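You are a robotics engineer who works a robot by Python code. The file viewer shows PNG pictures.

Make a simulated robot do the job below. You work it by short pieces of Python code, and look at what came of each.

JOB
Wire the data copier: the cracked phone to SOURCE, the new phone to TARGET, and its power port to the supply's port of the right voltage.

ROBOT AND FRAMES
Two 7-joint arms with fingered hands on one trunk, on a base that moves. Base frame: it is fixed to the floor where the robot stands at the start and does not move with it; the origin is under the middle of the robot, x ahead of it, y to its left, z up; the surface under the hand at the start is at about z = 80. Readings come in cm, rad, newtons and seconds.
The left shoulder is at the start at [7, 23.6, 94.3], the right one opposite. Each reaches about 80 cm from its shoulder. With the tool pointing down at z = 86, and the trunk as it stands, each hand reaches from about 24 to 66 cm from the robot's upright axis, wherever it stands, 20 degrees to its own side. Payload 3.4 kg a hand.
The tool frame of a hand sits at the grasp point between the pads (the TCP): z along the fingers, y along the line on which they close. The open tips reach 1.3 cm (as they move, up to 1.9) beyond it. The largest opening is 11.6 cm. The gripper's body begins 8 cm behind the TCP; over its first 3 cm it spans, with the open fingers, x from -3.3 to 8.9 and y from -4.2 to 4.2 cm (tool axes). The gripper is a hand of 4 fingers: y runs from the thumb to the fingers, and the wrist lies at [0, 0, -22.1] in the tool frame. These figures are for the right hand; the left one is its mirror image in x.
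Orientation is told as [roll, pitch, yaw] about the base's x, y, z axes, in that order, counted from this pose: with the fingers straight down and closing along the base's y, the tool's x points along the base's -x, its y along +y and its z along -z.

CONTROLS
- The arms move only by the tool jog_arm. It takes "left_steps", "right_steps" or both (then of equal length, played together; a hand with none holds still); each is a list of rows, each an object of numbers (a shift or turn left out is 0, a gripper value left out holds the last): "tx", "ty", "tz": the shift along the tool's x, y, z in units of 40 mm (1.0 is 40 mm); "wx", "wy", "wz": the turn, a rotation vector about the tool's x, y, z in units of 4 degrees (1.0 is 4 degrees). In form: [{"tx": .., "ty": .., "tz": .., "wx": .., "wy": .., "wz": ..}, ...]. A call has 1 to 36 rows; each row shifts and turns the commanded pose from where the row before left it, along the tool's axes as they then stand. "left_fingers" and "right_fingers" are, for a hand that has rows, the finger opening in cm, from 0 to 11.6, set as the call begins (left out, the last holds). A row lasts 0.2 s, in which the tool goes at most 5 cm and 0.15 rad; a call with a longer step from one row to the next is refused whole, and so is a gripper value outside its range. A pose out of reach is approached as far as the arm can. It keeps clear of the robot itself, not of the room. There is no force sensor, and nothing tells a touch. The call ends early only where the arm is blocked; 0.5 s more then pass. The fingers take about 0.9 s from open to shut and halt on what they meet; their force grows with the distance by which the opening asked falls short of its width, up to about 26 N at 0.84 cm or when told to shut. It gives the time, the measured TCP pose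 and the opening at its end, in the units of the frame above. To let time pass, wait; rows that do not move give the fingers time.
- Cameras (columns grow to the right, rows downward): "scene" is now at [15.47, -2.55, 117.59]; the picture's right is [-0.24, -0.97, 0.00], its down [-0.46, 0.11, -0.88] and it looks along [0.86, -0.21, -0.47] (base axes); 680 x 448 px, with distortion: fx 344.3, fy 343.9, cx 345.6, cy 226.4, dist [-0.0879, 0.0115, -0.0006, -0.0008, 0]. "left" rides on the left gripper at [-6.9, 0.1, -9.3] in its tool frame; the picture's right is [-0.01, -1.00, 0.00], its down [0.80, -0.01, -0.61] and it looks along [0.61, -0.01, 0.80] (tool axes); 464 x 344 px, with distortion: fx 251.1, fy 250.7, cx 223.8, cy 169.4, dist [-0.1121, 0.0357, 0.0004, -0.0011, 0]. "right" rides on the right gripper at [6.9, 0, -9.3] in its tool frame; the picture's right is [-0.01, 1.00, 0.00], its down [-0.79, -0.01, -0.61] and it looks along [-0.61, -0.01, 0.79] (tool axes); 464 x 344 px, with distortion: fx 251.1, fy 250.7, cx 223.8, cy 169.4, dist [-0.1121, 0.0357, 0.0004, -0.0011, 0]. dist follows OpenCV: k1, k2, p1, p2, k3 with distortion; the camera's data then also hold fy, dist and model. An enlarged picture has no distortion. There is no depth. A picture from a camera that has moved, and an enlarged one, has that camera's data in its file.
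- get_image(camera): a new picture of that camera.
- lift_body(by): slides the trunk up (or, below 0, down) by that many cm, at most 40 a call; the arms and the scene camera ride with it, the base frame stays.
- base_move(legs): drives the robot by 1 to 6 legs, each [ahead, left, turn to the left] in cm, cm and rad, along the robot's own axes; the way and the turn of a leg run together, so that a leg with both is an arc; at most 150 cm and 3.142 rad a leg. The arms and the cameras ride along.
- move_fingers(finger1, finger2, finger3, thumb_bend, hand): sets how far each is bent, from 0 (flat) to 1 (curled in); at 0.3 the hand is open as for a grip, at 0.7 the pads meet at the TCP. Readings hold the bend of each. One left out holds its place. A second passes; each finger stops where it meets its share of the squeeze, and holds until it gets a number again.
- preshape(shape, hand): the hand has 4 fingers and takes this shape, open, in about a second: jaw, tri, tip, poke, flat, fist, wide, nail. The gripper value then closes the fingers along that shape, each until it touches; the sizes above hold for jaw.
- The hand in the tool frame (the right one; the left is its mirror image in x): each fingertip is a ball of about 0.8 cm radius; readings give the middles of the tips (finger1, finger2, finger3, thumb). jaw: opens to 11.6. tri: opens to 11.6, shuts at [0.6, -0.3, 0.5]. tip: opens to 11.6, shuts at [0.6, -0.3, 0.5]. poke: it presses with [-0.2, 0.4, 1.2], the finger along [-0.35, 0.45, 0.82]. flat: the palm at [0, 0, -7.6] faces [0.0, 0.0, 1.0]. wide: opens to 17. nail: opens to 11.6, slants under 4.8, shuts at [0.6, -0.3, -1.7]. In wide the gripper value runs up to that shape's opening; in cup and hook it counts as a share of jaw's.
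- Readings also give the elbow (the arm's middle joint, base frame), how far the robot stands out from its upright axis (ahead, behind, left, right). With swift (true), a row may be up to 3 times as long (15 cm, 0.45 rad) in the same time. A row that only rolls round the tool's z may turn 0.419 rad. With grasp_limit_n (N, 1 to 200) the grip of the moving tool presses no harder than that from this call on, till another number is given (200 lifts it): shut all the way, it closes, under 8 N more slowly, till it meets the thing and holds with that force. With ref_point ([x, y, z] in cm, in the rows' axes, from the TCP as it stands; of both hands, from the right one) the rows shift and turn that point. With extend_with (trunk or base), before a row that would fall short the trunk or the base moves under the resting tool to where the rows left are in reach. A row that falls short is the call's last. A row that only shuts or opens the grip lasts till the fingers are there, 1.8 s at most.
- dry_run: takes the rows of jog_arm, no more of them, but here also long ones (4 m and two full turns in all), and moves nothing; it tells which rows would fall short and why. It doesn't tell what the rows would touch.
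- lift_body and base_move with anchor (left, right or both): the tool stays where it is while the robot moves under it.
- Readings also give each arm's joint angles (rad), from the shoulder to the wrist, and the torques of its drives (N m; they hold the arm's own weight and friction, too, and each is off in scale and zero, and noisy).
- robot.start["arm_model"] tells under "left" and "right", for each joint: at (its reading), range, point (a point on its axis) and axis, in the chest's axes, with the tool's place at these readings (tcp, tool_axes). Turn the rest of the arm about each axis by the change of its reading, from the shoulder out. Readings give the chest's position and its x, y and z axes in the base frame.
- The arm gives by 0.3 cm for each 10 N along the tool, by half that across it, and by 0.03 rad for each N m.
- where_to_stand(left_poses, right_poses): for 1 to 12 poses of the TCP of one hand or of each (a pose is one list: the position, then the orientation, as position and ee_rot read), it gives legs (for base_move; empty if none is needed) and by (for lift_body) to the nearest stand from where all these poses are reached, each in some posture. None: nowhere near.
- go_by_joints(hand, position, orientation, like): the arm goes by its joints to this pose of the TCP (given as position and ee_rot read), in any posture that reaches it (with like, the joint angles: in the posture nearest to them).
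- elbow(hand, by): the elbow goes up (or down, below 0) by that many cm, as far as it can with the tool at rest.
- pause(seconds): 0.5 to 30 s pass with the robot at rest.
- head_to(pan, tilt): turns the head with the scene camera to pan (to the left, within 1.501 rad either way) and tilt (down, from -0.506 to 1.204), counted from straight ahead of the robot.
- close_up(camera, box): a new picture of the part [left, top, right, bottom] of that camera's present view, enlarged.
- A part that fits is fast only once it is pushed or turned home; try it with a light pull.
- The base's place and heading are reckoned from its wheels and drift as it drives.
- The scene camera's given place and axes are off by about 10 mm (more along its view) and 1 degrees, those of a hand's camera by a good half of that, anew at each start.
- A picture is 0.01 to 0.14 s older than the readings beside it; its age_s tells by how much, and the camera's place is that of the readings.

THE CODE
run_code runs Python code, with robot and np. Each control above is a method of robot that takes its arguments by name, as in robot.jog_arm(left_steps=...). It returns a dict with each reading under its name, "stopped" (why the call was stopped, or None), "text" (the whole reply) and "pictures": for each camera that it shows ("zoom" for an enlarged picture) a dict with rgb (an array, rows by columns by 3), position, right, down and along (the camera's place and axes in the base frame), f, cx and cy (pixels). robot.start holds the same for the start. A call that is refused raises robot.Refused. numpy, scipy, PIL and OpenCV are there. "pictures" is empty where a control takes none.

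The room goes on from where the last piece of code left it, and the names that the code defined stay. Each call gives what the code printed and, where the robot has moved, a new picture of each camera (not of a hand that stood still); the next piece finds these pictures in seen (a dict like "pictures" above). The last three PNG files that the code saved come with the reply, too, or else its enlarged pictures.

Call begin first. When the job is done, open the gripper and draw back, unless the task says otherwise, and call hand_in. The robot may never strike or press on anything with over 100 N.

Request:
begin()

```text
The code runs in /workdir/runs/start0.
clock: 0.0
left_position: [54.58, 16.07, 99.4]
left_ee_rot: [0.0, 0.001, 0.0]
left_gripper_width: 11.56
left_shape: jaw
left_bend: [0.3, 0.3, 0.3, 0.3]
left_fingertips: [[-1.87, 6.59, 0.53], [1.87, 6.64, 0.42], [1.89, -6.61, 0.5], [-1.85, -6.6, 0.48]]
left_joint angles: [2.103, 0.3, -1.588, 0.827, -1.274, 2.011, -0.983]
left_joint torques: [9.86, 0.2, 5.16, -1.93, -0.13, -0.03, 0.01]
left_elbow: [30.21, 29.15, 108.09]
right_position: [40.42, -29.82, 105.04]
right_ee_rot: [0.0, 0.001, -0.001]
right_gripper_width: 11.59
right_shape: jaw
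right_bend: [0.3, 0.3, 0.3, 0.3]
right_fingertips: [[1.88, 6.59, 0.5], [-1.85, 6.56, 0.5], [-1.9, -6.56, 0.45], [1.93, -6.52, 0.51]]
right_joint angles: [2.749, 0.813, -2.155, 1.44, 2.272, -2.012, -1.021]
right_joint torques: [11.04, -4.64, 3.47, -1.86, -0.02, 0.05, -0.05]
right_elbow: [16.46, -41.73, 112.95]
trunk travel left (down, up): [-45.0, 49.0]
robot x, y, heading: [0.05, -0.29, -0.002]
stands out: [64.2, 26.3, 35.3, 49.3]
chest position: [0.23, 0.02, 94.34]
chest axes: [[1.0, 0.0, -0.0027], [0.0, 1.0, 0.0006], [0.0027, -0.0006, 1.0]]
head pan, tilt: [-0.239, 0.49]
at 0 s; pictures: scene, right, left
```

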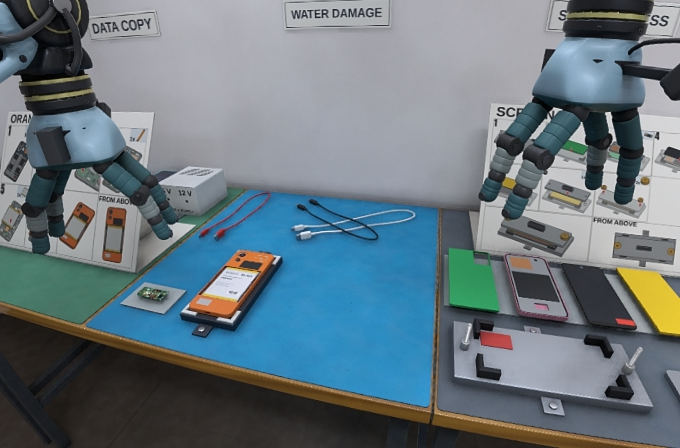

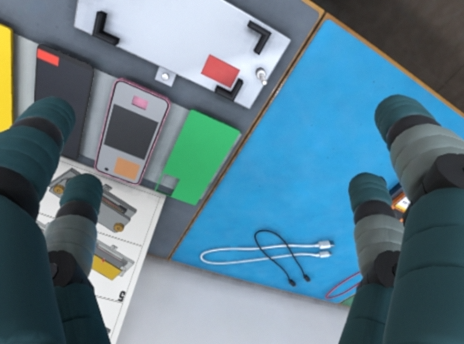

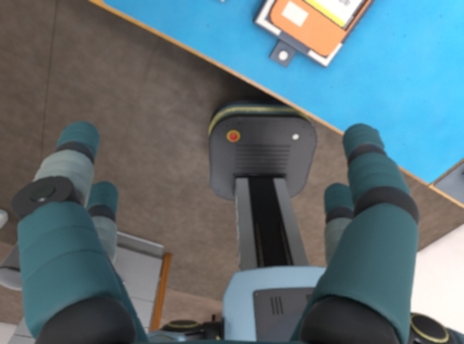

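```python
from PIL import Image
import cv2, json
print(robot.start.keys())
print(robot.start['arm_model'])
def save(p,name):
    Image.fromarray(p['rgb']).save(name)
r=robot.head_to(pan=0.5,tilt=0.45)
print(r['text'])
print(r['pictures'].keys())
a=robot.get_image(camera='scene'); save(a['pictures']['scene'],'a.png')
print({k:v for k,v in a['pictures']['scene'].items() if k!='rgb'})
r=robot.head_to(pan=1.0,tilt=0.45)
a=robot.get_image(camera='scene'); save(a['pictures']['scene'],'b.png')
```

```text
dict_keys(['stopped', 'text', 'clock', 'left_position', 'left_ee_rot', 'left_gripper_width', 'left_shape', 'left_bend', 'left_fingertips', 'left_joint angles', 'left_joint torques', 'left_elbow', 'right_position', 'right_ee_rot', 'right_gripper_width', 'right_shape', 'right_bend', 'right_fingertips', 'right_joint angles', 'right_joint torques', 'right_elbow', 'trunk travel left (down, up)', 'robot x, y, heading', 'stands out', 'chest position', 'chest axes', 'head pan, tilt', 'pictures', 'arm_model'])
{'left': {'at': [2.10225, 0.30089, -1.58842, 0.82764, -1.27426, 2.01044, -0.98192], 'range': [[-1.15192, 2.96706], [-0.40143, 2.56563], [-2.56563, 2.56563], [0.03491, 2.51327], [-2.86234, 2.86234], [-2.00713, 2.00713], [-3.00197, 3.00197]], 'point': [[6.74, 16.98, 0.02], [6.74, 23.67, 0.01], [13.48, 26.1, 4.0], [29.98, 29.05, 13.7], [38.49, 26.65, 18.63], [53.98, 16.28, 27.49], [54.01, 16.28, 21.99]], 'axis': [[0.0, -1.0, 0.0006], [-0.5092, 0.0005, 0.8606], [-0.822, -0.2967, -0.4861], [0.5046, 0.0164, -0.8632], [-0.7506, 0.5023, -0.4293], [0.5553, 0.8316, 0.0019], [-0.0044, 0.0006, 1.0]], 'slides': [False, False, False, False, False, False, False], 'tcp': [54.08, 16.27, 5.35], 'tool_axes': [[-1.0, -0.0001, -0.0044], [-0.0001, 1.0, -0.0006], [0.0044, -0.0006, -1.0]]}, 'right': {'at':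 [2.74889, 0.81263, -2.15566, 1.4399, 2.27242, -2.01167, -1.02014], 'range': [[-1.15192, 2.96706], [-0.40143, 2.56563], [-2.56563, 2.56563], [0.03491, 2.51327], [-2.86234, 2.86234], [-2.00713, 2.00713], [-3.00197, 3.00197]], 'point': [[6.74, -16.86, 0.04], [6.74, -23.55, 0.04], [8.89, -29.5, 5.26], [16.01, -41.75, 18.45], [23.94, -39.43, 24.3], [39.81, -29.65, 33.17], [39.83, -29.65, 27.67]], 'axis': [[0.0, -1.0, 0.0006], [0.9249, -0.0002, -0.3802], [0.2614, -0.7257, 0.6364], [-0.6187, 0.3801, 0.6875], [0.7686, 0.4739, 0.4297], [0.5235, -0.852, 0.0033], [0.0046, -0.0011, -1.0]], 'slides': [False, False, False, False, False, False, False], 'tcp': [39.91, -29.67, 11.03], 'tool_axes': [[-1.0, -0.0003, -0.0046], [-0.0003, 1.0, -0.0011], [0.0046, -0.0011, -1.0]]}}
clock: 1.5
left_position: [54.58, 16.08, 99.39]
left_ee_rot: [0.002, 0.001, 0.0]
left_gripper_width: 11.56
left_shape: jaw
left_bend: [0.3, 0.3, 0.3, 0.3]
left_fingertips: [[-1.87, 6.59, 0.53], [1.87, 6.64, 0.42], [1.89, -6.61, 0.5], [-1.85, -6.6, 0.48]]
left_joint angles: [2.101, 0.3, -1.588, 0.826, -1.274, 2.012, -0.983]
left_joint torques: [9.03, 0.46, 5.31, -1.8, -0.07, -0.01, -0.06]
left_elbow: [30.21, 29.15, 108.09]
right_position: [40.44, -29.86, 105.08]
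right_ee_rot: [0.0, 0.001, -0.001]
right_gripper_width: 11.59
right_shape: jaw
right_bend: [0.3, 0.3, 0.3, 0.3]
right_fingertips: [[1.88, 6.59, 0.5], [-1.85, 6.56, 0.5], [-1.9, -6.56, 0.45], [1.93, -6.52, 0.51]]
right_joint angles: [2.747, 0.812, -2.155, 1.436, 2.272, -2.014, -1.023]
right_joint torques: [11.25, -4.6, 3.49, -1.85, -0.03, 0.06, -0.06]
right_elbow: [16.46, -41.73, 112.95]
trunk travel left (down, up): [-45.0, 49.0]
robot x, y, heading: [0.05, -0.29, -0.002]
stands out: [64.2, 26.3, 35.2, 49.3]
chest position: [0.23, 0.02, 94.34]
chest axes: [[1.0, 0.0, -0.0028], [0.0, 1.0, 0.0006], [0.0028, -0.0006, 1.0]]
head pan, tilt: [0.499, 0.449]
dict_keys([])
{'position': array([ 14.59,   4.98, 118.03]), 'right': array([ 0.4789, -0.8779, -0.0019]), 'down': array([-0.3839, -0.2075, -0.8998]), 'along': array([ 0.7895,  0.4316, -0.4364]), 'f': 344.3, 'cx': 345.6, 'cy': 226.4, 'fy': 343.9, 'dist': array([-0.0879,  0.0115, -0.0006, -0.0008,  0.    ]), 'model': 'radial', 'age_s': 0.027}
at 3 s; pictures: scene, a.png, b.png
```

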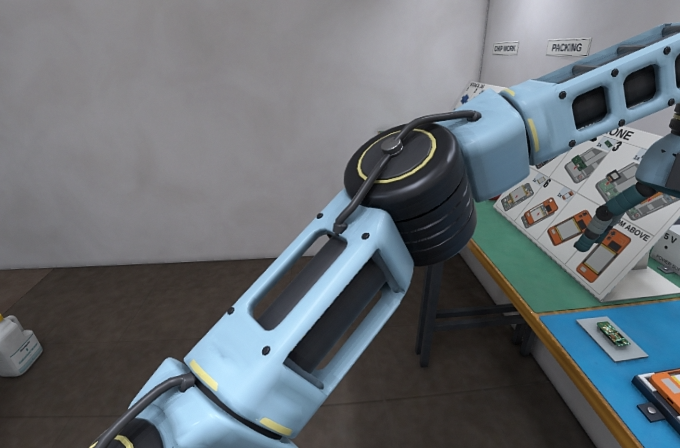

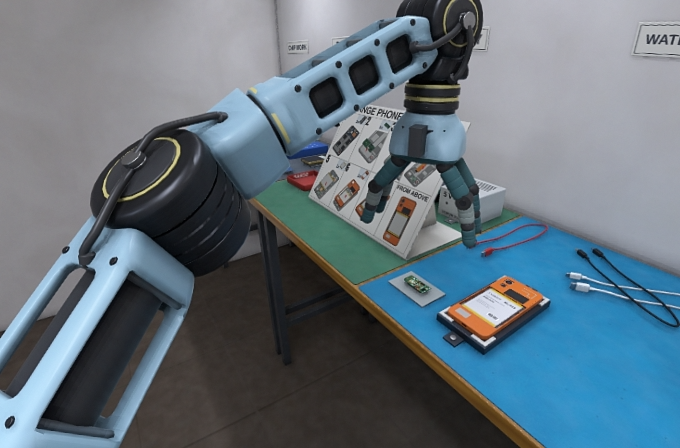

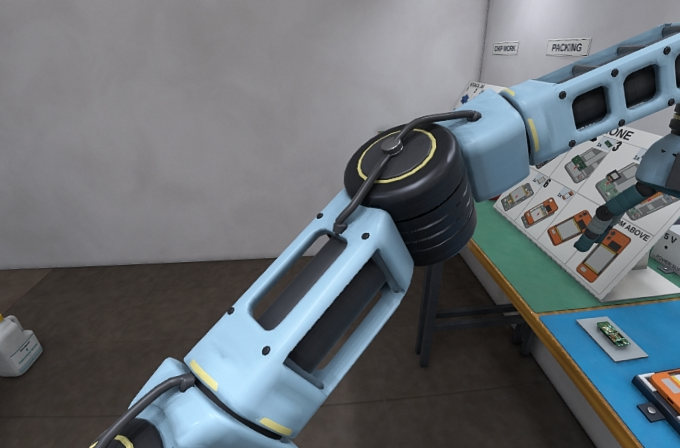

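```python
r=robot.head_to(pan=-0.9,tilt=0.4)
a=robot.get_image(camera='scene'); save(a['pictures']['scene'],'a.png')
r=robot.head_to(pan=-1.5,tilt=0.35)
a=robot.get_image(camera='scene'); save(a['pictures']['scene'],'b.png')
r=robot.head_to(pan=1.5,tilt=0.35)
a=robot.get_image(camera='scene'); save(a['pictures']['scene'],'c.png')
r=robot.head_to(pan=0.1,tilt=0.35)
```

```text
at 11 s; pictures: scene, a.png, b.png, c.png
```

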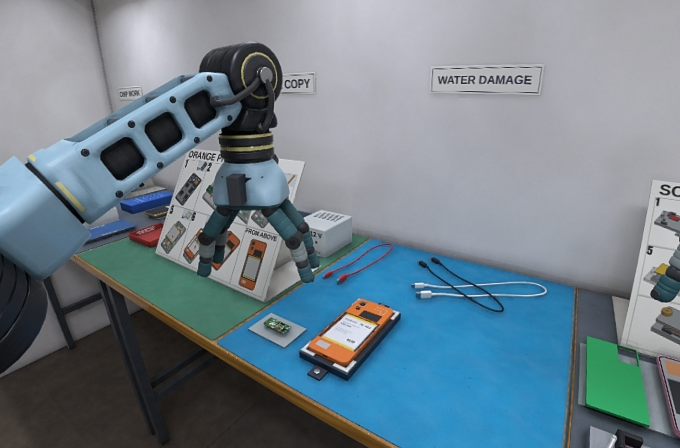

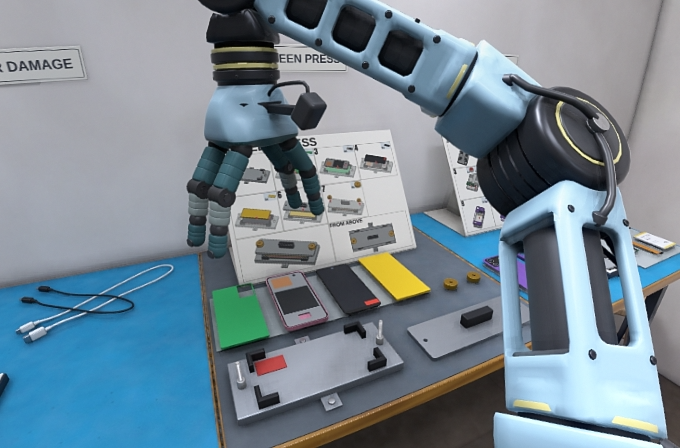

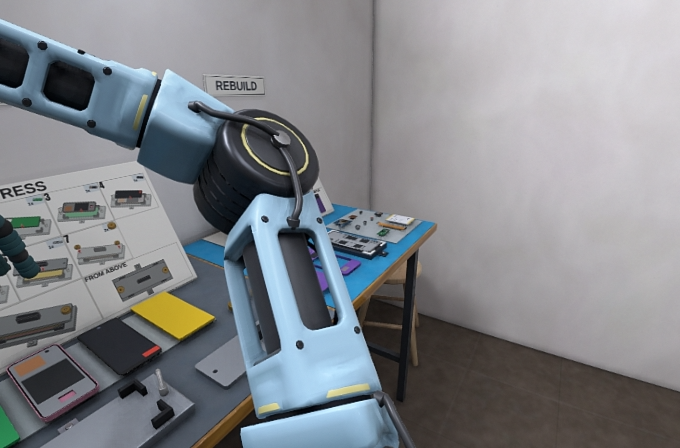

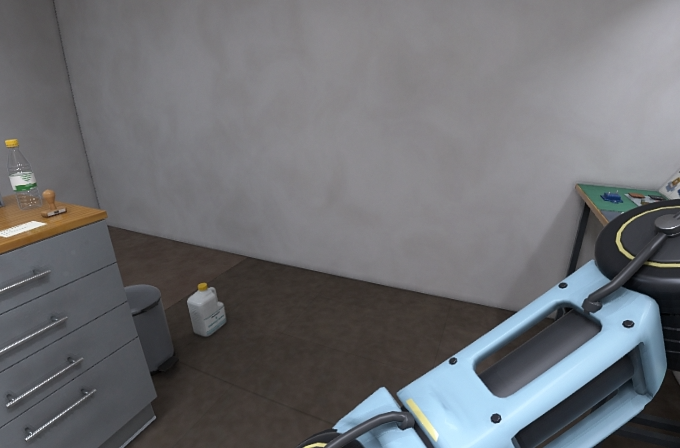

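```python
r=robot.lift_body(by=35)
print(r['text'])
r=robot.head_to(pan=0.3,tilt=0.7)
a=robot.get_image(camera='scene'); save(a['pictures']['scene'],'a.png')
```

```text
clock: 16.1
left_position: [54.58, 16.06, 134.37]
left_ee_rot: [0.002, 0.001, 0.0]
left_gripper_width: 11.56
left_shape: jaw
left_bend: [0.3, 0.3, 0.3, 0.3]
left_fingertips: [[-1.87, 6.59, 0.53], [1.87, 6.64, 0.42], [1.89, -6.61, 0.5], [-1.85, -6.6, 0.48]]
left_joint angles: [2.103, 0.304, -1.593, 0.836, -1.269, 2.009, -0.977]
left_joint torques: [9.25, 0.35, 4.91, -1.89, -0.04, -0.1, 0.02]
left_elbow: [30.56, 29.0, 142.82]
right_position: [40.56, -29.85, 140.11]
right_ee_rot: [0.0, 0.001, -0.001]
right_gripper_width: 11.59
right_shape: jaw
right_bend: [0.3, 0.3, 0.3, 0.3]
right_fingertips: [[1.88, 6.59, 0.5], [-1.85, 6.56, 0.5], [-1.9, -6.56, 0.45], [1.93, -6.52, 0.51]]
right_joint angles: [2.749, 0.813, -2.155, 1.44, 2.272, -2.012, -1.019]
right_joint torques: [10.87, -4.3, 3.59, -1.89, -0.02, 0.04, -0.04]
right_elbow: [16.31, -41.88, 147.61]
trunk travel left (down, up): [-80.0, 14.0]
robot x, y, heading: [0.05, -0.29, -0.002]
stands out: [64.2, 26.3, 35.3, 49.4]
chest position: [0.29, -0.03, 129.37]
chest axes: [[1.0, 0.0, -0.0028], [0.0, 1.0, 0.0006], [0.0028, -0.0006, 1.0]]
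head pan, tilt: [0.099, 0.349]
at 17 s; pictures: scene, right, left, a.png
```

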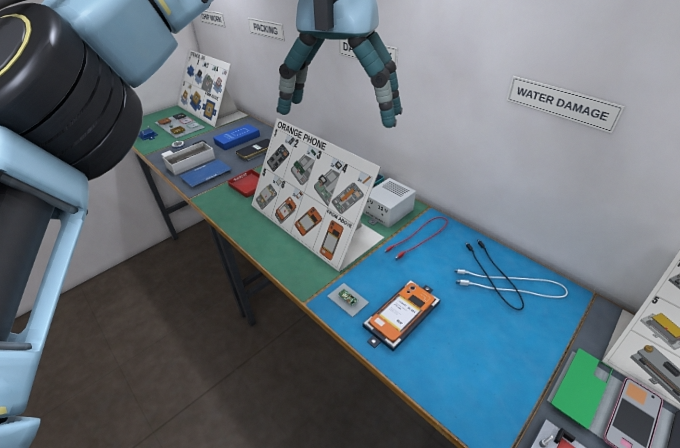

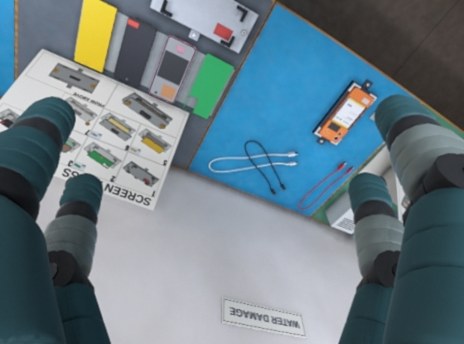

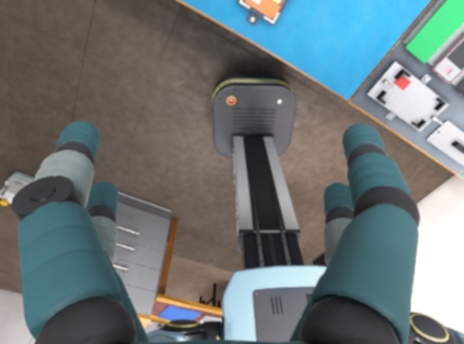

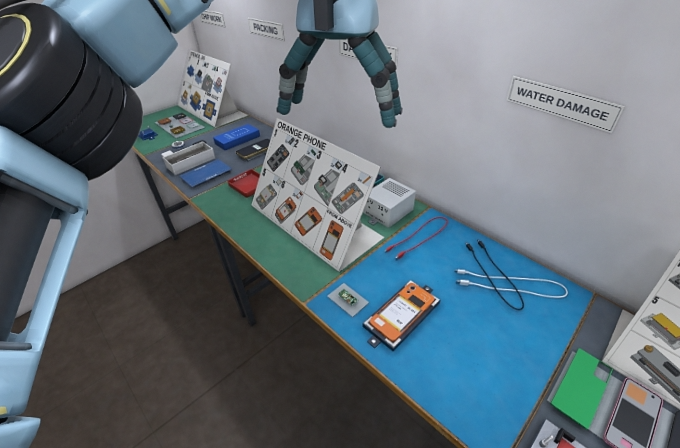

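```python
def ray(p,u,v):
    K=np.array([[p['f'],0,p['cx']],[0,p.get('fy',p['f']),p['cy']],[0,0,1.]])
    d=p.get('dist',None)
    if d is None: d=np.zeros(5)
    x=cv2.undistortPointsIter(np.array([[[u,v]]],dtype=np.float64),K,np.array(d,dtype=float),None,None,(cv2.TERM_CRITERIA_COUNT|cv2.TERM_CRITERIA_EPS,50,1e-9))[0,0]
    v=x[0]*np.array(p['right'])+x[1]*np.array(p['down'])+np.array(p['along'])
    return np.array(p['position'],float),v/np.linalg.norm(v)
def onz(p,u,v,z=80):
    o,d=ray(p,u,v); return o+d*(z-o[2])/d[2]
def proj(p,P):
    P=np.array(P,float)-np.array(p['position'])
    c=np.array([P@p['right'],P@p['down'],P@p['along']])
    K=np.array([[p['f'],0,p['cx']],[0,p.get('fy',p['f']),p['cy']],[0,0,1.]])
    d=p.get('dist',None)
    if d is None: d=np.zeros(5)
    return cv2.projectPoints(c[None],np.zeros(3),np.zeros(3),K,np.array(d,float))[0][0,0]
def tri(*obs):
    A=np.zeros((3,3));b=np.zeros(3);rs=[]
    for p,u,v in obs:
        o,d=ray(p,u,v);M=np.eye(3)-np.outer(d,d);A+=M;b+=M@o;rs.append((o,M))
    X=np.linalg.solve(A,b)
    return X,[round(float(np.linalg.norm(M@(X-o))),2) for o,M in rs]
np.set_printoptions(precision=2,suppress=True)
p=seen['scene']
for n,(u,v) in dict(e1=(305,303),e2=(470,447),e3=(189,199),back1=(430,208),back2=(596,293),boardL=(251,206),boardR=(339,271),boardbackR=(385,238),supply=(391,227),red=(397,256),white=(457,276),black=(475,243)).items():
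    print(n,onz(p,u,v))
z=robot.close_up(camera='scene',box=[220,100,460,280])
print({k:v for k,v in z['pictures']['zoom'].items() if k!='rgb'},z['pictures']['zoom']['rgb'].shape)
```

```text
e1 [62.46 28.39 80.  ]
e2 [ 40.3  -13.35  80.  ]
e3 [91.99 85.31 80.  ]
back1 [111.69   2.92  80.  ]
back2 [ 87.31 -45.09  80.  ]
boardL [94.79 61.66 80.  ]
boardR [75.34 23.58 80.  ]
boardbackR [92.31 14.37 80.  ]
supply [97.95 13.65 80.  ]
red [85.75  9.41 80.  ]
white [82.92 -7.83 80.  ]
black [ 98.1  -12.33  80.  ]
{'position': array([ 14.63,   2.76, 150.46]), 'right': array([ 0.3 , -0.96, -0.  ]), 'down': array([-0.62, -0.19, -0.76]), 'along': array([ 0.73,  0.23, -0.65]), 'f': 840.9, 'cx': 353.9, 'cy': 316.0, 'age_s': 0.037} (449, 680, 3)
at 17 s; pictures: 019_zoom.png
```

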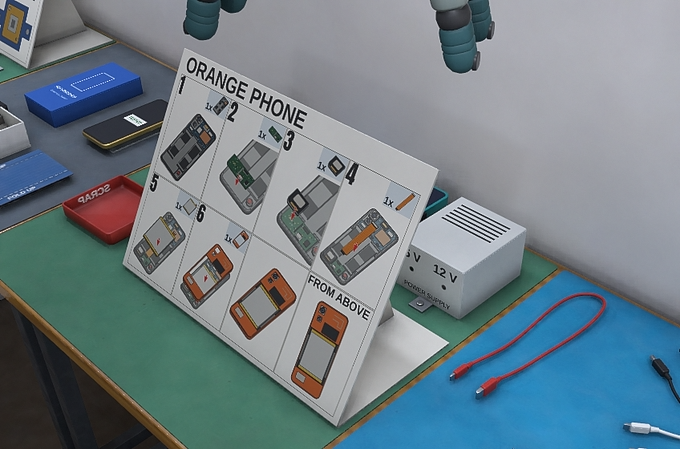

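```python
p=seen['left']
print(onz(p,118,193,0),onz(p,178,218,80),onz(p,178,218,90))
for u,v in [(212,82),(296,82),(213,153),(292,153),(254,78)]:
    print(onz(p,u,v,15),onz(p,u,v,25))
r=robot.head_to(pan=1.5,tilt=0.8)
a=robot.get_image(camera='scene'); save(a['pictures']['scene'],'a.png'); pa=a['pictures']['scene']
r=robot.head_to(pan=0.3,tilt=1.2)
```

```text
[-72.97  98.75   0.  ] [-10.49  32.76  80.  ] [ 0.85 30.15 90.  ]
[19.78 21.88 15.  ] [23.04 21.44 25.  ]
[ 20.7  -21.64  15.  ] [ 23.88 -18.7   25.  ]
[-24.28  21.99  15.  ] [-17.6   21.54  25.  ]
[-23.62 -26.92  15.  ] [-16.99 -23.57  25.  ]
[22.18  0.4  15.  ] [25.25  1.62 25.  ]
at 21 s; pictures: scene, a.png
```

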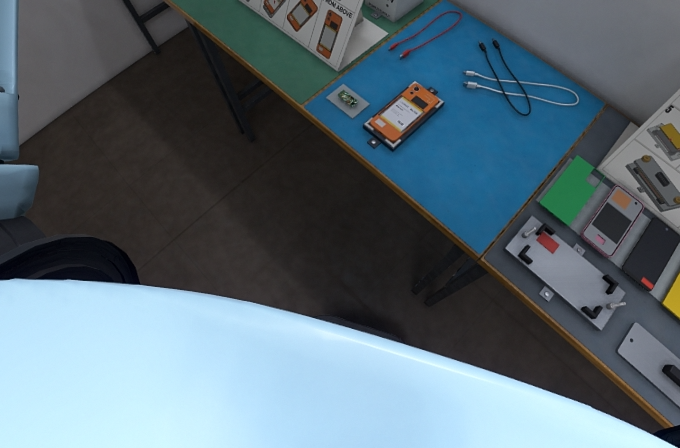

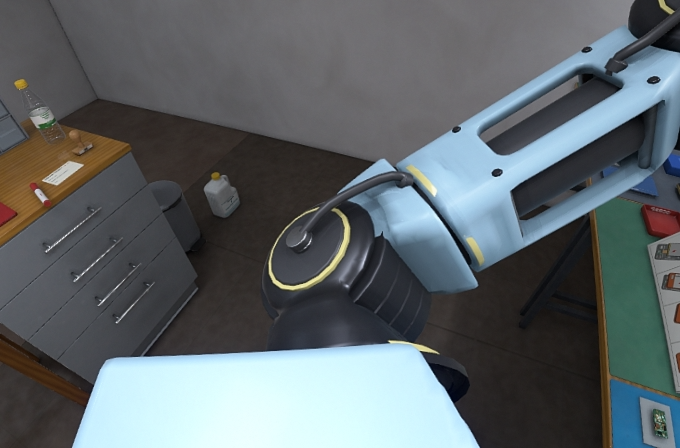

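```python
print(onz(pa,198,291,0),onz(pa,130,148,88))
r=robot.base_move(legs=[[0,0,-0.4806],[0,70,0]])
print(r['text'])
r=robot.head_to(pan=0.0,tilt=0.75)
```

```text
[-63.87 113.01   0.  ] [-59.66 111.13  88.  ]
clock: 26.6
left_position: [90.62, 52.28, 134.4]
left_ee_rot: [0.002, 0.003, -0.499]
left_gripper_width: 11.56
left_shape: jaw
left_bend: [0.3, 0.3, 0.3, 0.3]
left_fingertips: [[-1.87, 6.59, 0.53], [1.87, 6.64, 0.42], [1.89, -6.61, 0.5], [-1.85, -6.6, 0.48]]
left_joint angles: [2.105, 0.302, -1.593, 0.829, -1.271, 2.011, -0.981]
left_joint torques: [9.38, -0.29, 5.18, -2.08, -0.21, -0.02, -0.1]
left_elbow: [75.55, 75.17, 143.06]
right_position: [56.34, 18.69, 140.01]
right_ee_rot: [0.001, 0.001, -0.499]
right_gripper_width: 11.59
right_shape: jaw
right_bend: [0.3, 0.3, 0.3, 0.3]
right_fingertips: [[1.88, 6.59, 0.5], [-1.85, 6.56, 0.5], [-1.9, -6.56, 0.45], [1.93, -6.52, 0.51]]
right_joint angles: [2.749, 0.815, -2.154, 1.442, 2.272, -2.012, -1.018]
right_joint torques: [11.17, -4.47, 3.58, -1.88, 0.04, 0.07, -0.05]
right_elbow: [29.37, 20.04, 147.79]
trunk travel left (down, up): [-80.0, 14.0]
robot x, y, heading: [34.83, 64.44, -0.503]
stands out: [64.2, 26.3, 35.1, 49.6]
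chest position: [35.17, 64.05, 129.28]
chest axes: [[0.8781, -0.4784, -0.0028], [0.4784, 0.8781, 0.0018], [0.0016, -0.0029, 1.0]]
head pan, tilt: [0.302, 1.201]
at 28 s; pictures: scene, right, left
```

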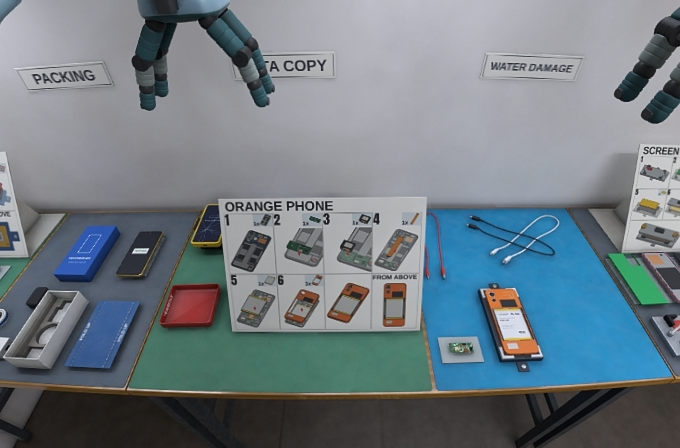

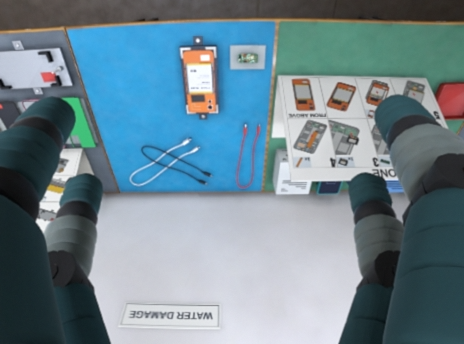

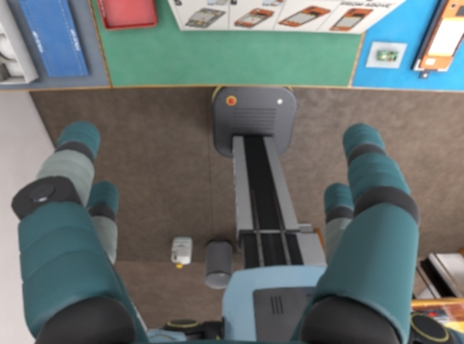

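```python
from scipy.spatial.transform import Rotation as Rot
R0=np.diag([-1.,1,-1])
def rpy2R(r): return Rot.from_euler('xyz',r).as_matrix()@R0
def R2rpy(R): return Rot.from_matrix(R@R0.T).as_euler('xyz')
ps=seen['scene'];pr=seen['right']
e1=onz(ps,128,390);e2=onz(ps,433,391);e3=onz(ps,660,381)
print(e1,e2,e3,np.arctan2(*(e1-e3)[[1,0]])-np.pi/2)
print('topR',tri((ps,427,197),(pr,290,180)))
print('botR',tri((ps,420,330),(pr,279,76)),onz(ps,420,330),onz(ps,232,331))
print('red',tri((ps,443,278),(pr,245,123)))
z=robot.close_up(camera='right',box=[260,130,420,230])
```

```text
[91.76 84.11 80.  ] [62.8  29.26 80.  ] [ 38.63 -14.46  80.  ] -0.4944343348098652
topR (array([ 86.89,  17.95, 108.32]), [0.05, 0.05])
botR (array([73.83, 25.2 , 84.17]), [0.2, 0.2]) [75.25 23.2  80.  ] [95.33 60.91 80.  ]
red (array([82.37, 11.37, 83.64]), [0.14, 0.14])
at 28 s; pictures: 027_zoom.png
```

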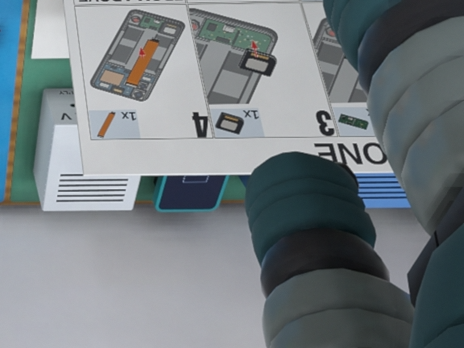

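```python
H=-0.49
RB=Rot.from_euler('z',H).as_matrix()
def B(a,l,z): return RB@np.array([a,l,z],float)     # bench -> base
def b(P): return RB.T@np.array(P,float)              # base -> bench
def Rb(roll=0,pitch=0,yaw=0): return RB@rpy2R(np.radians([roll,pitch,yaw]))
S=dict(r)
def upd(r):
    global S
    for k,v in r.items():
        if k!='pictures': S[k]=v
    return r
def pose(h): return np.array(S[h+'_position'],float),rpy2R(S[h+'_ee_rot'])
def rows_to(P0,Ra,P1,R1,step=3.0,rstep=0.12,n=None):
    rv=Rot.from_matrix(Ra.T@R1).as_rotvec()
    if n is None: n=int(max(1,np.ceil(np.linalg.norm(P1-P0)/step),np.ceil(np.linalg.norm(rv)/rstep)))
    rows=[];R=Ra.copy()
    for i in range(n):
        t=R.T@((P1-P0)/n)/4; w=np.degrees(rv/n)/4
        rows.append(dict(tx=float(t[0]),ty=float(t[1]),tz=float(t[2]),wx=float(w[0]),wy=float(w[1]),wz=float(w[2])))
        R=R@Rot.from_rotvec(rv/n).as_matrix()
    return rows
def st(h=None):
    for hh in ([h] if h else ['left','right']):
        P,R=pose(hh)
        print(hh,'bench',b(P),'rpy',np.degrees(R2rpy(RB.T@R)),'w',S[hh+'_gripper_width'],'q',np.array(S[hh+'_joint angles']),'elbow',b(S[hh+'_elbow']))
    x=S['robot x, y, heading']; print('base',b([x[0],x[1],0])[:2],round(x[2]-H,3),'chest z',S['chest position'][2],'t',S['clock'])
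def move(h,P,R=None,step=3.0,rstep=0.12,fingers=None,dry=False,**kw):
    P0,Ra=pose(h)
    if R is None: R=Ra
    rows=rows_to(P0,Ra,np.array(P,float),R,step,rstep)
    if dry:
        rows=rows_to(P0,Ra,np.array(P,float),R,n=min(len(rows),12))
        r=robot.dry_run(**{h+'_steps':rows}); print(r['text']); return r
    for i in range(0,len(rows),36):
        a={h+'_steps':rows[i:i+36]}
        if fingers is not None: a[h+'_fingers']=fingers
        r=upd(robot.jog_arm(**a,**kw))
        if r['stopped']: print('STOPPED',r['stopped']); break
    return r
st()
move('left',B(40,110,138),Rb(0,0,20),dry=True)
move('right',B(63,66,128),Rb(0,0,0),dry=True)
```

```text
left bench [ 55.44  88.96 134.5 ] rpy [ 0.11  0.17 -0.52] w 11.56 q [ 2.1   0.3  -1.59  0.83 -1.27  2.01 -0.98] elbow [ 31.28 101.88 143.06]
right bench [ 40.84  42.95 140.05] rpy [ 0.    0.06 -0.52] w 11.59 q [ 2.75  0.81 -2.15  1.44  2.27 -2.01 -1.02] elbow [ 16.48  31.5  147.79]
base [ 0.41 73.24] -0.013 chest z 129.28 t 27.9
every row is in reach
left fingertips at the last pose, as now bent (base frame): [[89.7, 84.6, 137.3], [86.0, 85.2, 137.3], [84.1, 72.1, 137.4], [87.9, 71.6, 137.4]]
right hand would fall short: row 11, 12 (row 11: the arm is stretched; short by 2.9 cm and 0.0 rad; no clear posture reaches the last pose from here; it does with the base 10.0 cm ahead and 0.0 to the left; it does with the tool turned by [0.157, -0.506, 0.0] rad about the base axes; with extend_with the robot looks for a place from which the rows are in reach)
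right fingertips at the last pose, as now bent (base frame): [[88.1, 35.6, 127.6], [91.4, 33.8, 127.6], [85.2, 22.2, 127.6], [81.9, 23.9, 127.6]]
at 28 s; pictures: scene
```

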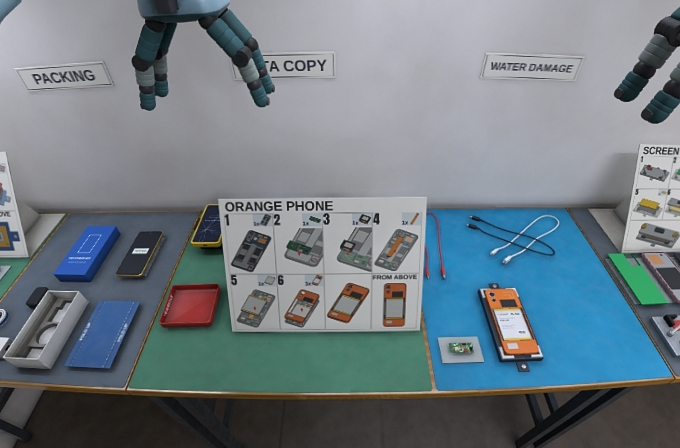

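```python
move('left',B(38,112,136),Rb(0,0,20))
upd(robot.base_move(legs=[[15,0,0.01]]))
st()
move('right',B(74,66,124),Rb(0,0,0))
st()
```

```text
left bench [ 52.86 111.71 135.88] rpy [-0.11 -0.23 20.28] w 11.56 q [ 2.96  1.07 -2.4   1.61 -1.    2.02 -0.81] elbow [ 27.68 119.84 143.52]
right bench [ 55.86  43.61 140.2 ] rpy [ 0.   -0.06 -0.  ] w 11.59 q [ 2.75  0.81 -2.15  1.44  2.27 -2.01 -1.02] elbow [ 32.4   31.21 147.67]
base [16.01 73.4 ] 0.003 chest z 129.19 t 32.3
left bench [ 53.32 111.74 135.67] rpy [-0.06  0.11 20.23] w 11.56 q [ 2.96  1.07 -2.4   1.61 -1.    2.02 -0.81] elbow [ 27.68 119.84 143.52]
right bench [ 74.39  65.94 123.77] rpy [0.   0.11 0.11] w 11.59 q [ 2.08  0.02 -2.1   0.69  2.27 -1.67 -1.01] elbow [ 47.73  51.45 141.38]
base [16.02 73.41] 0.003 chest z 129.25 t 36.2
at 36 s; pictures: scene, right, left
```

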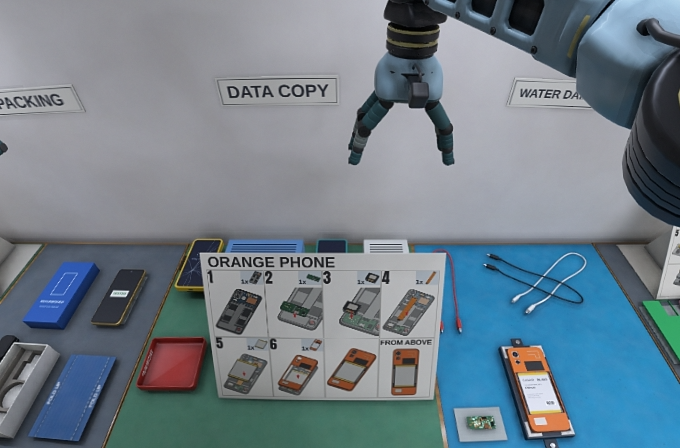

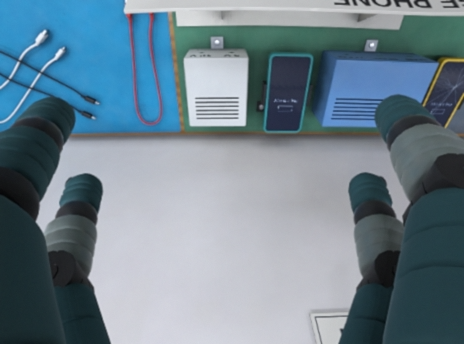

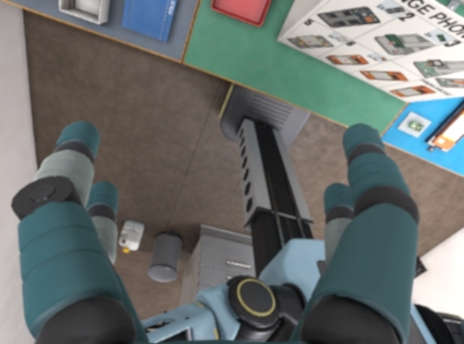

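```python
def zoom(cam,box,name=None):
    z=robot.close_up(camera=cam,box=[int(x) for x in box])['pictures']['zoom']
    if name: save(z,name)
    return z
p1r=seen['right'];p1s=seen['scene']
z1=zoom('right',[160,0,330,140],'a.png')
z2=zoom('right',[294,0,464,140],'b.png')
z3=zoom('scene',[420,230,620,350],'c.png')
```

```text
at 36 s; pictures: a.png, b.png, c.png
```

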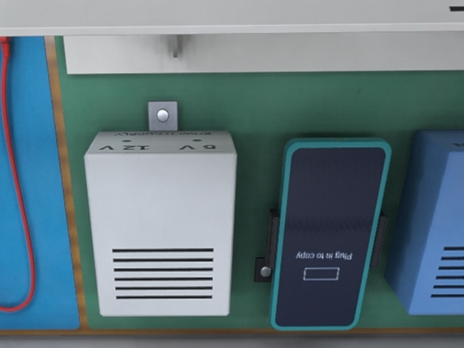

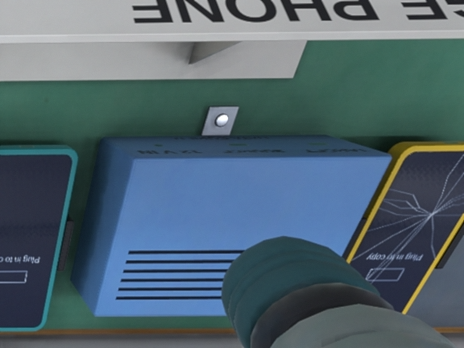

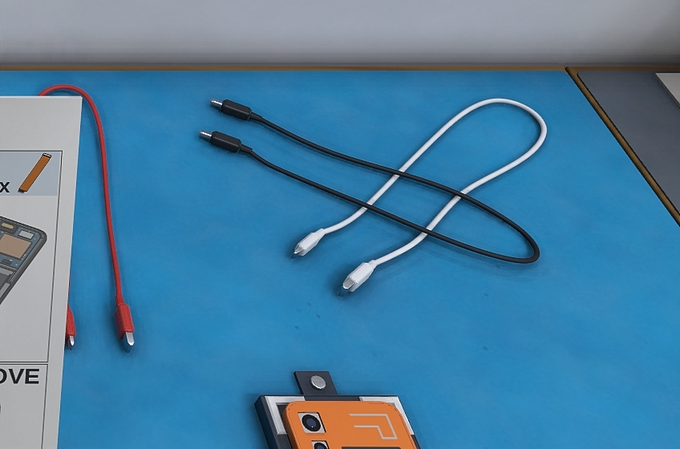

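```python
import time
for n,(u,v) in dict(redA=(459,328),redm=(441,329),whiteA=(526,311),whitec=(514,301),blk1=(487,256),blk2=(486,265),blkloop=(582,301),whloop=(582,256)).items():
    print(n,b(onz(p1s,u,v,81)))
print('screw supply',b(onz(p1r,219.6,42.6,81)),'screw copier',b(onz(p1r,371.5,44,81)))
print('blk1',b(tri((p1s,487,256),(p1r,99,103))[0]),b(tri((p1s,486,265),(p1r,95,118))[0]))
move('right',B(70,44,122),Rb(0,0,0))
move('right',B(70,42,104),Rb(0,15,0))
st('right')
```

```text
redA [70.64 47.78 81.  ]
redm [70.45 51.94 81.  ]
whiteA [74.81 30.47 81.  ]
whitec [77.71 32.46 81.  ]
blk1 [92.46 34.91 81.  ]
blk2 [89.25 36.14 81.  ]
blkloop [77.26 14.86 81.  ]
whloop [92.2   7.29 81.  ]
screw supply [76.5  65.05 81.  ] screw copier [76.25 95.09 81.  ]
blk1 [85.66 40.28 88.05] [94.8  32.43 74.63]
right bench [ 70.05  41.8  103.92] rpy [ 0.11 14.78  0.17] w 11.59 q [ 1.8   0.62 -2.17  1.03  2.06 -1.53 -1.29] elbow [ 46.24  35.86 133.02]
base [16.02 73.41] 0.003 chest z 129.21 t 40.4
at 40 s; pictures: scene, right
```

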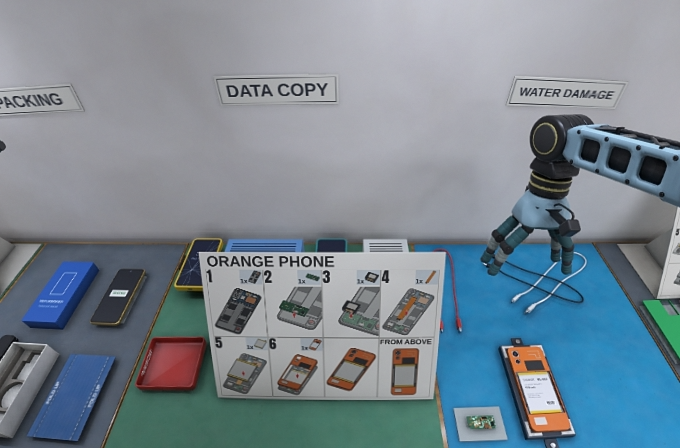

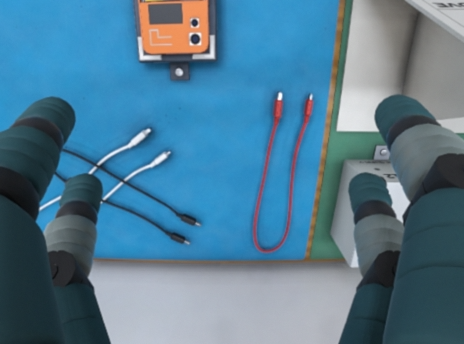

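```python
p2r=seen['right'];p2s=seen['scene']
z1=zoom('right',[255,75,335,135],'a.png')
z2=zoom('right',[105,115,185,175],'b.png')
z3=zoom('right',[145,195,225,255],'c.png')
```

```text
at 40 s; pictures: a.png, b.png, c.png
```

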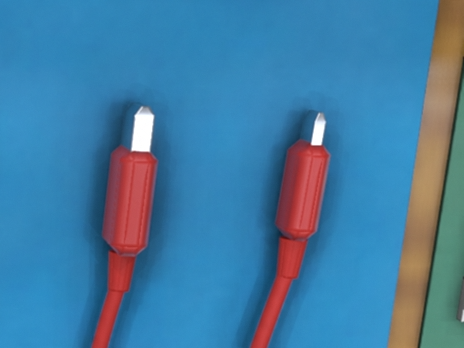

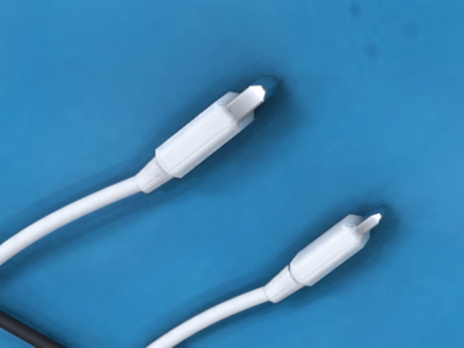

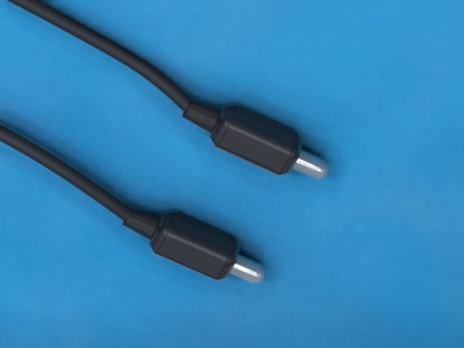

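```python
move('right',B(62,43,100),Rb(0,-25,0),dry=True)
move('right',B(62,42,96),Rb(0,-25,0))
st('right')
p3r=robot.get_image(camera='right')['pictures']['right']
for P,n in [(B(70.5,49.8,81),'a.png'),(B(76,31.5,81),'b.png')]:
    u,v=proj(p3r,P);print(u,v)
    zoom('right',[u-45,v-34,u+45,v+34],n)
```

```text
every row is in reach
right fingertips at the last pose, as now bent (base frame): [[76.6, 15.7, 98.7], [79.6, 14.0, 100.3], [73.4, 2.4, 100.4], [70.3, 4.0, 98.8]]
right bench [61.75 42.27 95.83] rpy [  0.11 -25.04  -0.17] w 11.59 q [ 1.78  1.33 -2.23  2.14  0.94 -0.9  -0.52] elbow [ 31.36  23.55 128.58]
base [16.02 73.41] 0.003 chest z 128.49 t 42.4
295.39746555111304 82.40112588471456
138.98790136311277 117.391524184661
at 42 s; pictures: scene, right, a.png, b.png
```

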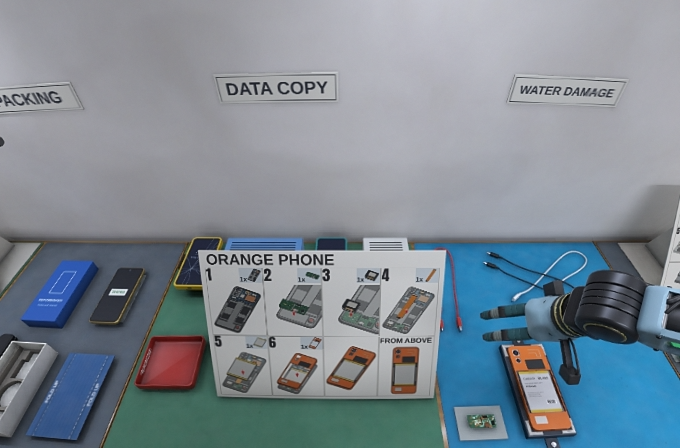

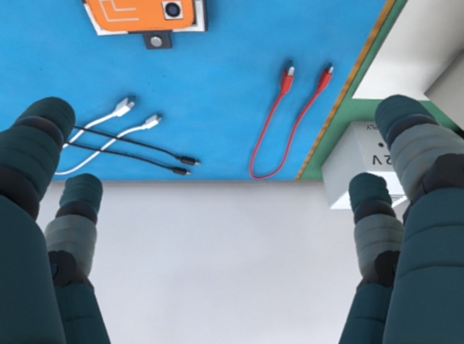

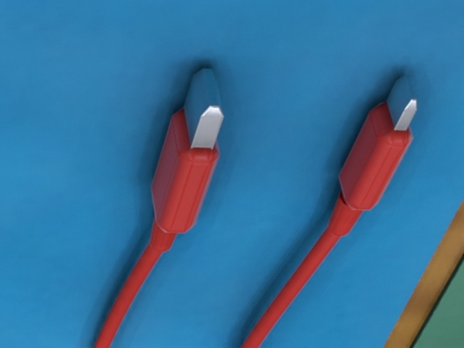

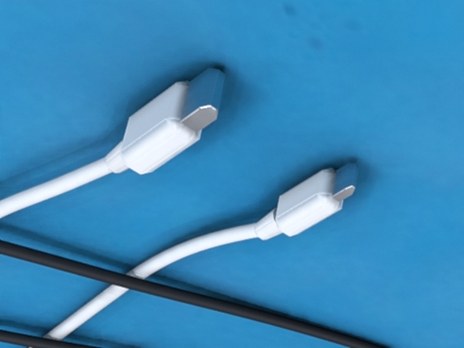

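```python
X,e=tri((p1s,446,252),(p1r,124,13),(ps,427,197),(pr,290,180));print(b(X),e)
X,e=tri((p1s,459,332),(p2r,280,93),(p3r,291,66));print('redA tip',b(X),e)
X,e=tri((p2r,179,72),(p3r,156,41));print('screw',b(X),e)
move('right',B(62,42,122),Rb(0,0,0))
move('right',B(72,86,120),Rb(0,0,0))
st('right')
p4r=robot.get_image(camera='right')['pictures']['right']
```

```text
[ 69.03  56.79 107.75] [0.28, 0.25, 0.33, 0.29]
redA tip [68.64 48.69 81.69] [0.61, 0.25, 0.66]
screw [66.14 35.89 79.98] [0.01, 0.01]
right bench [ 70.69  79.76 120.28] rpy [-0.23  0.29 -0.17] w 11.59 q [ 1.88 -0.36 -1.76  0.37  1.95 -1.74 -0.84] elbow [ 46.35  62.27 136.25]
base [16.02 73.41] 0.003 chest z 129.5 t 48.4
at 48 s; pictures: scene, right
```

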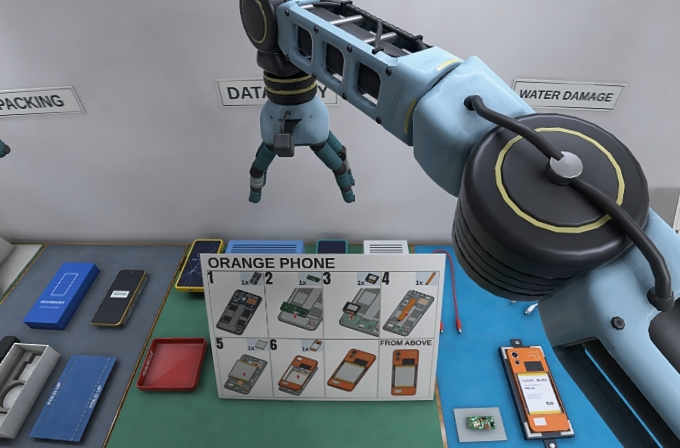

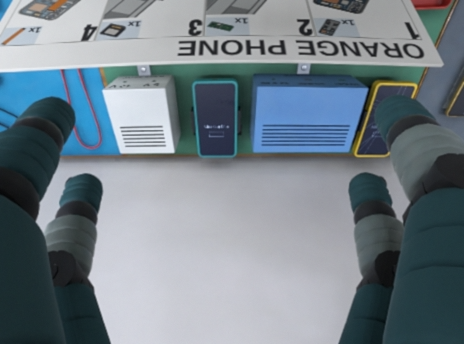

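```python
print(S['text'][:300]); print(S['stopped'])
def zoomr(cam,box,name=None,rot=True,scale=2):
    z=zoom(cam,box)
    im=z['rgb']
    if rot: im=im[::-1,::-1]
    im=cv2.resize(np.ascontiguousarray(im),None,fx=scale,fy=scale,interpolation=cv2.INTER_CUBIC)
    if name: Image.fromarray(im).save(name)
    return z
zoomr('right',[248,45,368,135],'a.png')
zoomr('right',[105,45,245,135],'b.png')
zoomr('right',[350,55,440,125],'c.png')
```

```text
clock: 48.4
left_position: [99.72, 73.4, 135.67]
left_ee_rot: [0.001, 0.002, -0.137]
left_gripper_width: 11.56
left_shape: jaw
left_bend: [0.3, 0.3, 0.3, 0.3]
left_fingertips: [[-1.87, 6.59, 0.53], [1.87, 6.64, 0.42], [1.89, -6.61, 0.5], [-1.85, -6.6, 0.48]]
left_joint angles: [2.964, 1.073, -2.405,
None
at 48 s; pictures: a.png, b.png, c.png
```

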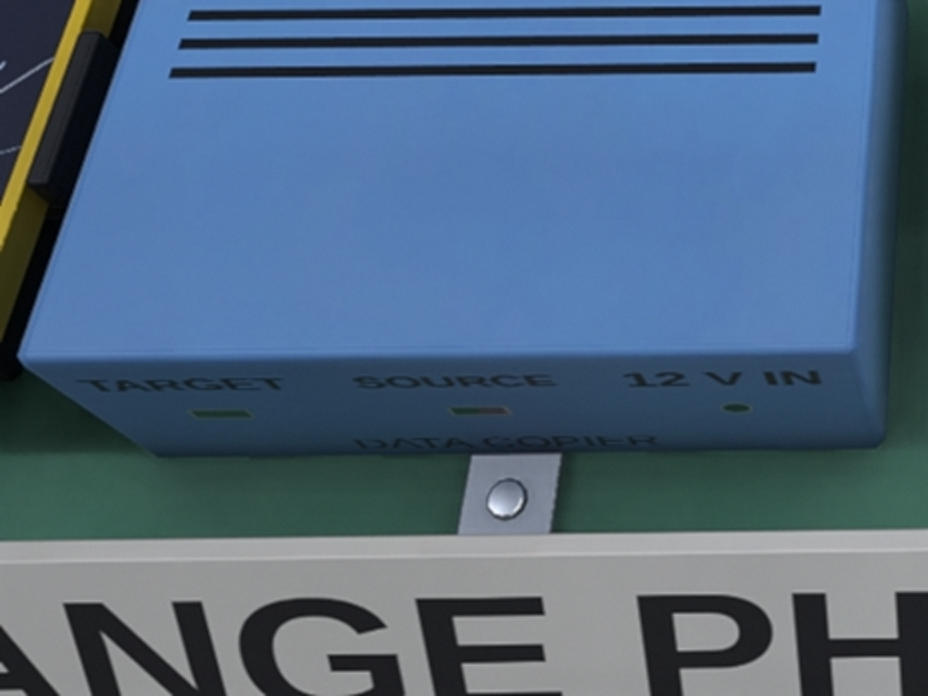

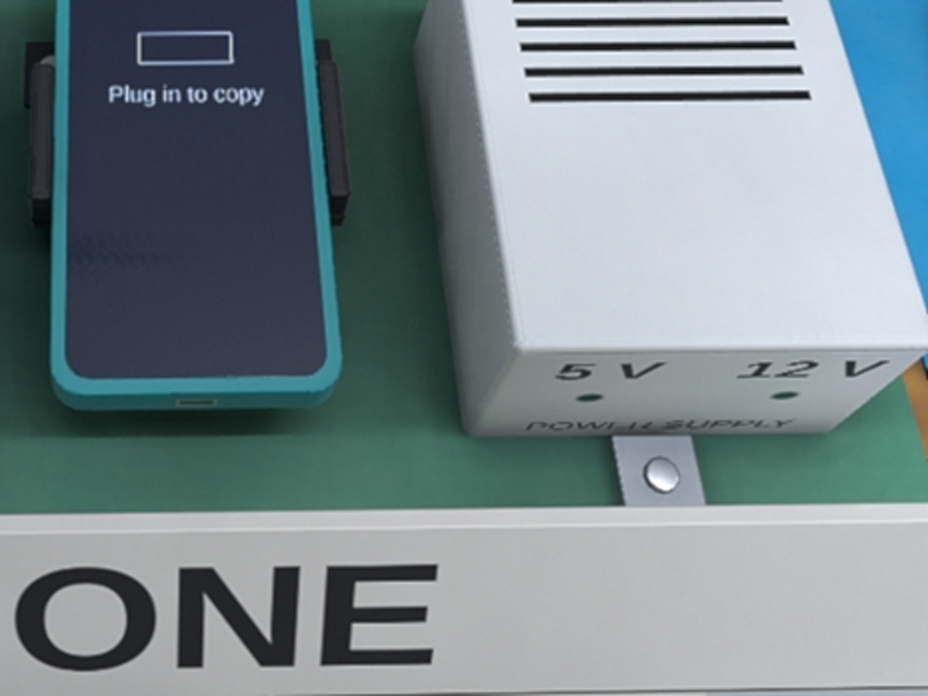

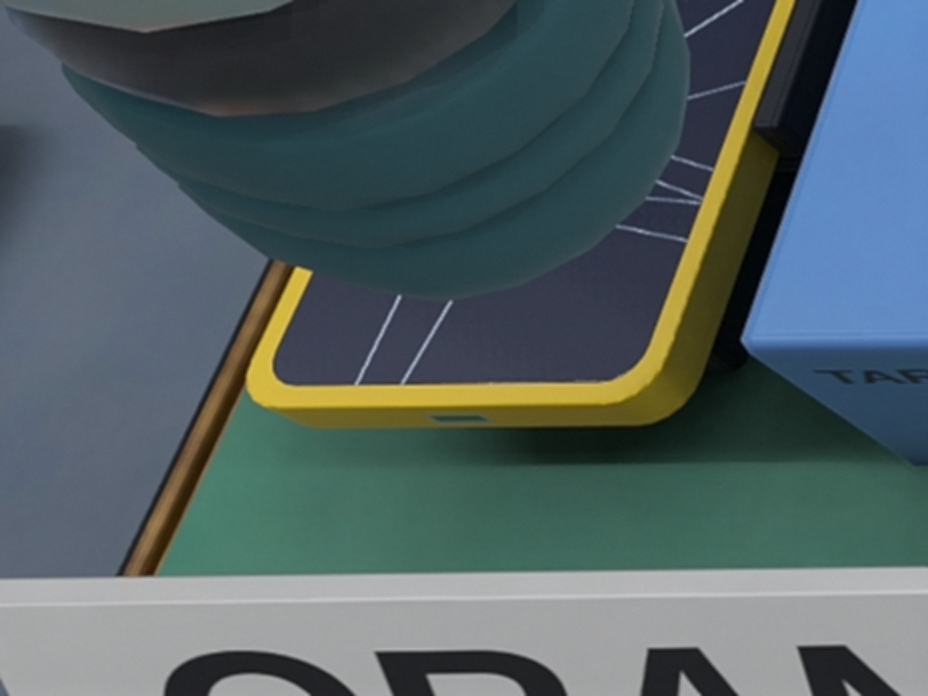

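```python
def move(h,P,R=None,step=3.0,rstep=0.12,fingers=None,dry=False,quiet=False,**kw):
    P0,Ra=pose(h)
    if R is None: R=Ra
    P=np.array(P,float)
    rows=rows_to(P0,Ra,P,R,step,rstep)
    if dry:
        rows=rows_to(P0,Ra,P,R,n=min(len(rows),12))
        r=robot.dry_run(**{h+'_steps':rows})
        t=r['text'].split('\n')[0]
        if not quiet: print(t)
        return t.startswith('every row')
    for i in range(0,len(rows),36):
        a={h+'_steps':rows[i:i+36]}
        if fingers is not None: a[h+'_fingers']=fingers
        r=upd(robot.jog_arm(**a,**kw))
        if r['stopped']: print('STOPPED',r['stopped']); break
    P1,R1=pose(h)
    e=np.linalg.norm(P1-P);er=np.linalg.norm(Rot.from_matrix(R1.T@R).as_rotvec())
    if e>0.8 or er>0.04:
        print('SHORT',h,round(e,2),round(er,3),[l for l in r['text'].split('\n') if 'short' in l or 'row' in l])
    return r
move('right',B(58,50,124),Rb(0,0,0))
upd(robot.base_move(legs=[[-18,0,0]]))
st()
# nominal mounts from the pictures
def mount(h):
    r=robot.get_image(camera=h);p=r['pictures'][h]
    P,R=pose(h)
    Rc=np.array([p['right'],p['down'],p['along']]).T
    return R.T@(p['position']-P),R.T@Rc
np.set_printoptions(precision=3,suppress=True)
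MN={h:mount(h) for h in ['left','right']}
print(MN)
r=robot.get_image(camera='right');print(r.keys(),r['text'])
```

```text
left bench [ 35.17 111.64 135.51] rpy [ 0.06  0.29 20.05] w 11.56 q [ 2.96  1.07 -2.4   1.6  -1.    2.01 -0.82] elbow [  8.74 119.87 143.57]
right bench [ 39.4   50.03 123.76] rpy [-0.11 -0.06  0.06] w 11.59 q [ 2.21  0.98 -1.8   1.89  2.   -1.75 -0.67] elbow [ 18.05  28.49 139.17]
base [-2.79 73.31] 0.0 chest z 129.11 t 53.0
{'left': (array([-7.012,  0.156, -9.345]), array([[-0.008,  0.795,  0.607],
       [-1.   , -0.007, -0.004],
       [ 0.001, -0.607,  0.795]])), 'right': (array([ 6.824,  0.05 , -9.097]), array([[-0.011, -0.794, -0.609],
       [ 1.   , -0.01 , -0.004],
       [-0.003, -0.608,  0.794]]))}
dict_keys(['stopped', 'text', 'taken', 'pictures']) taken
at 53 s; pictures: scene, right, left
```

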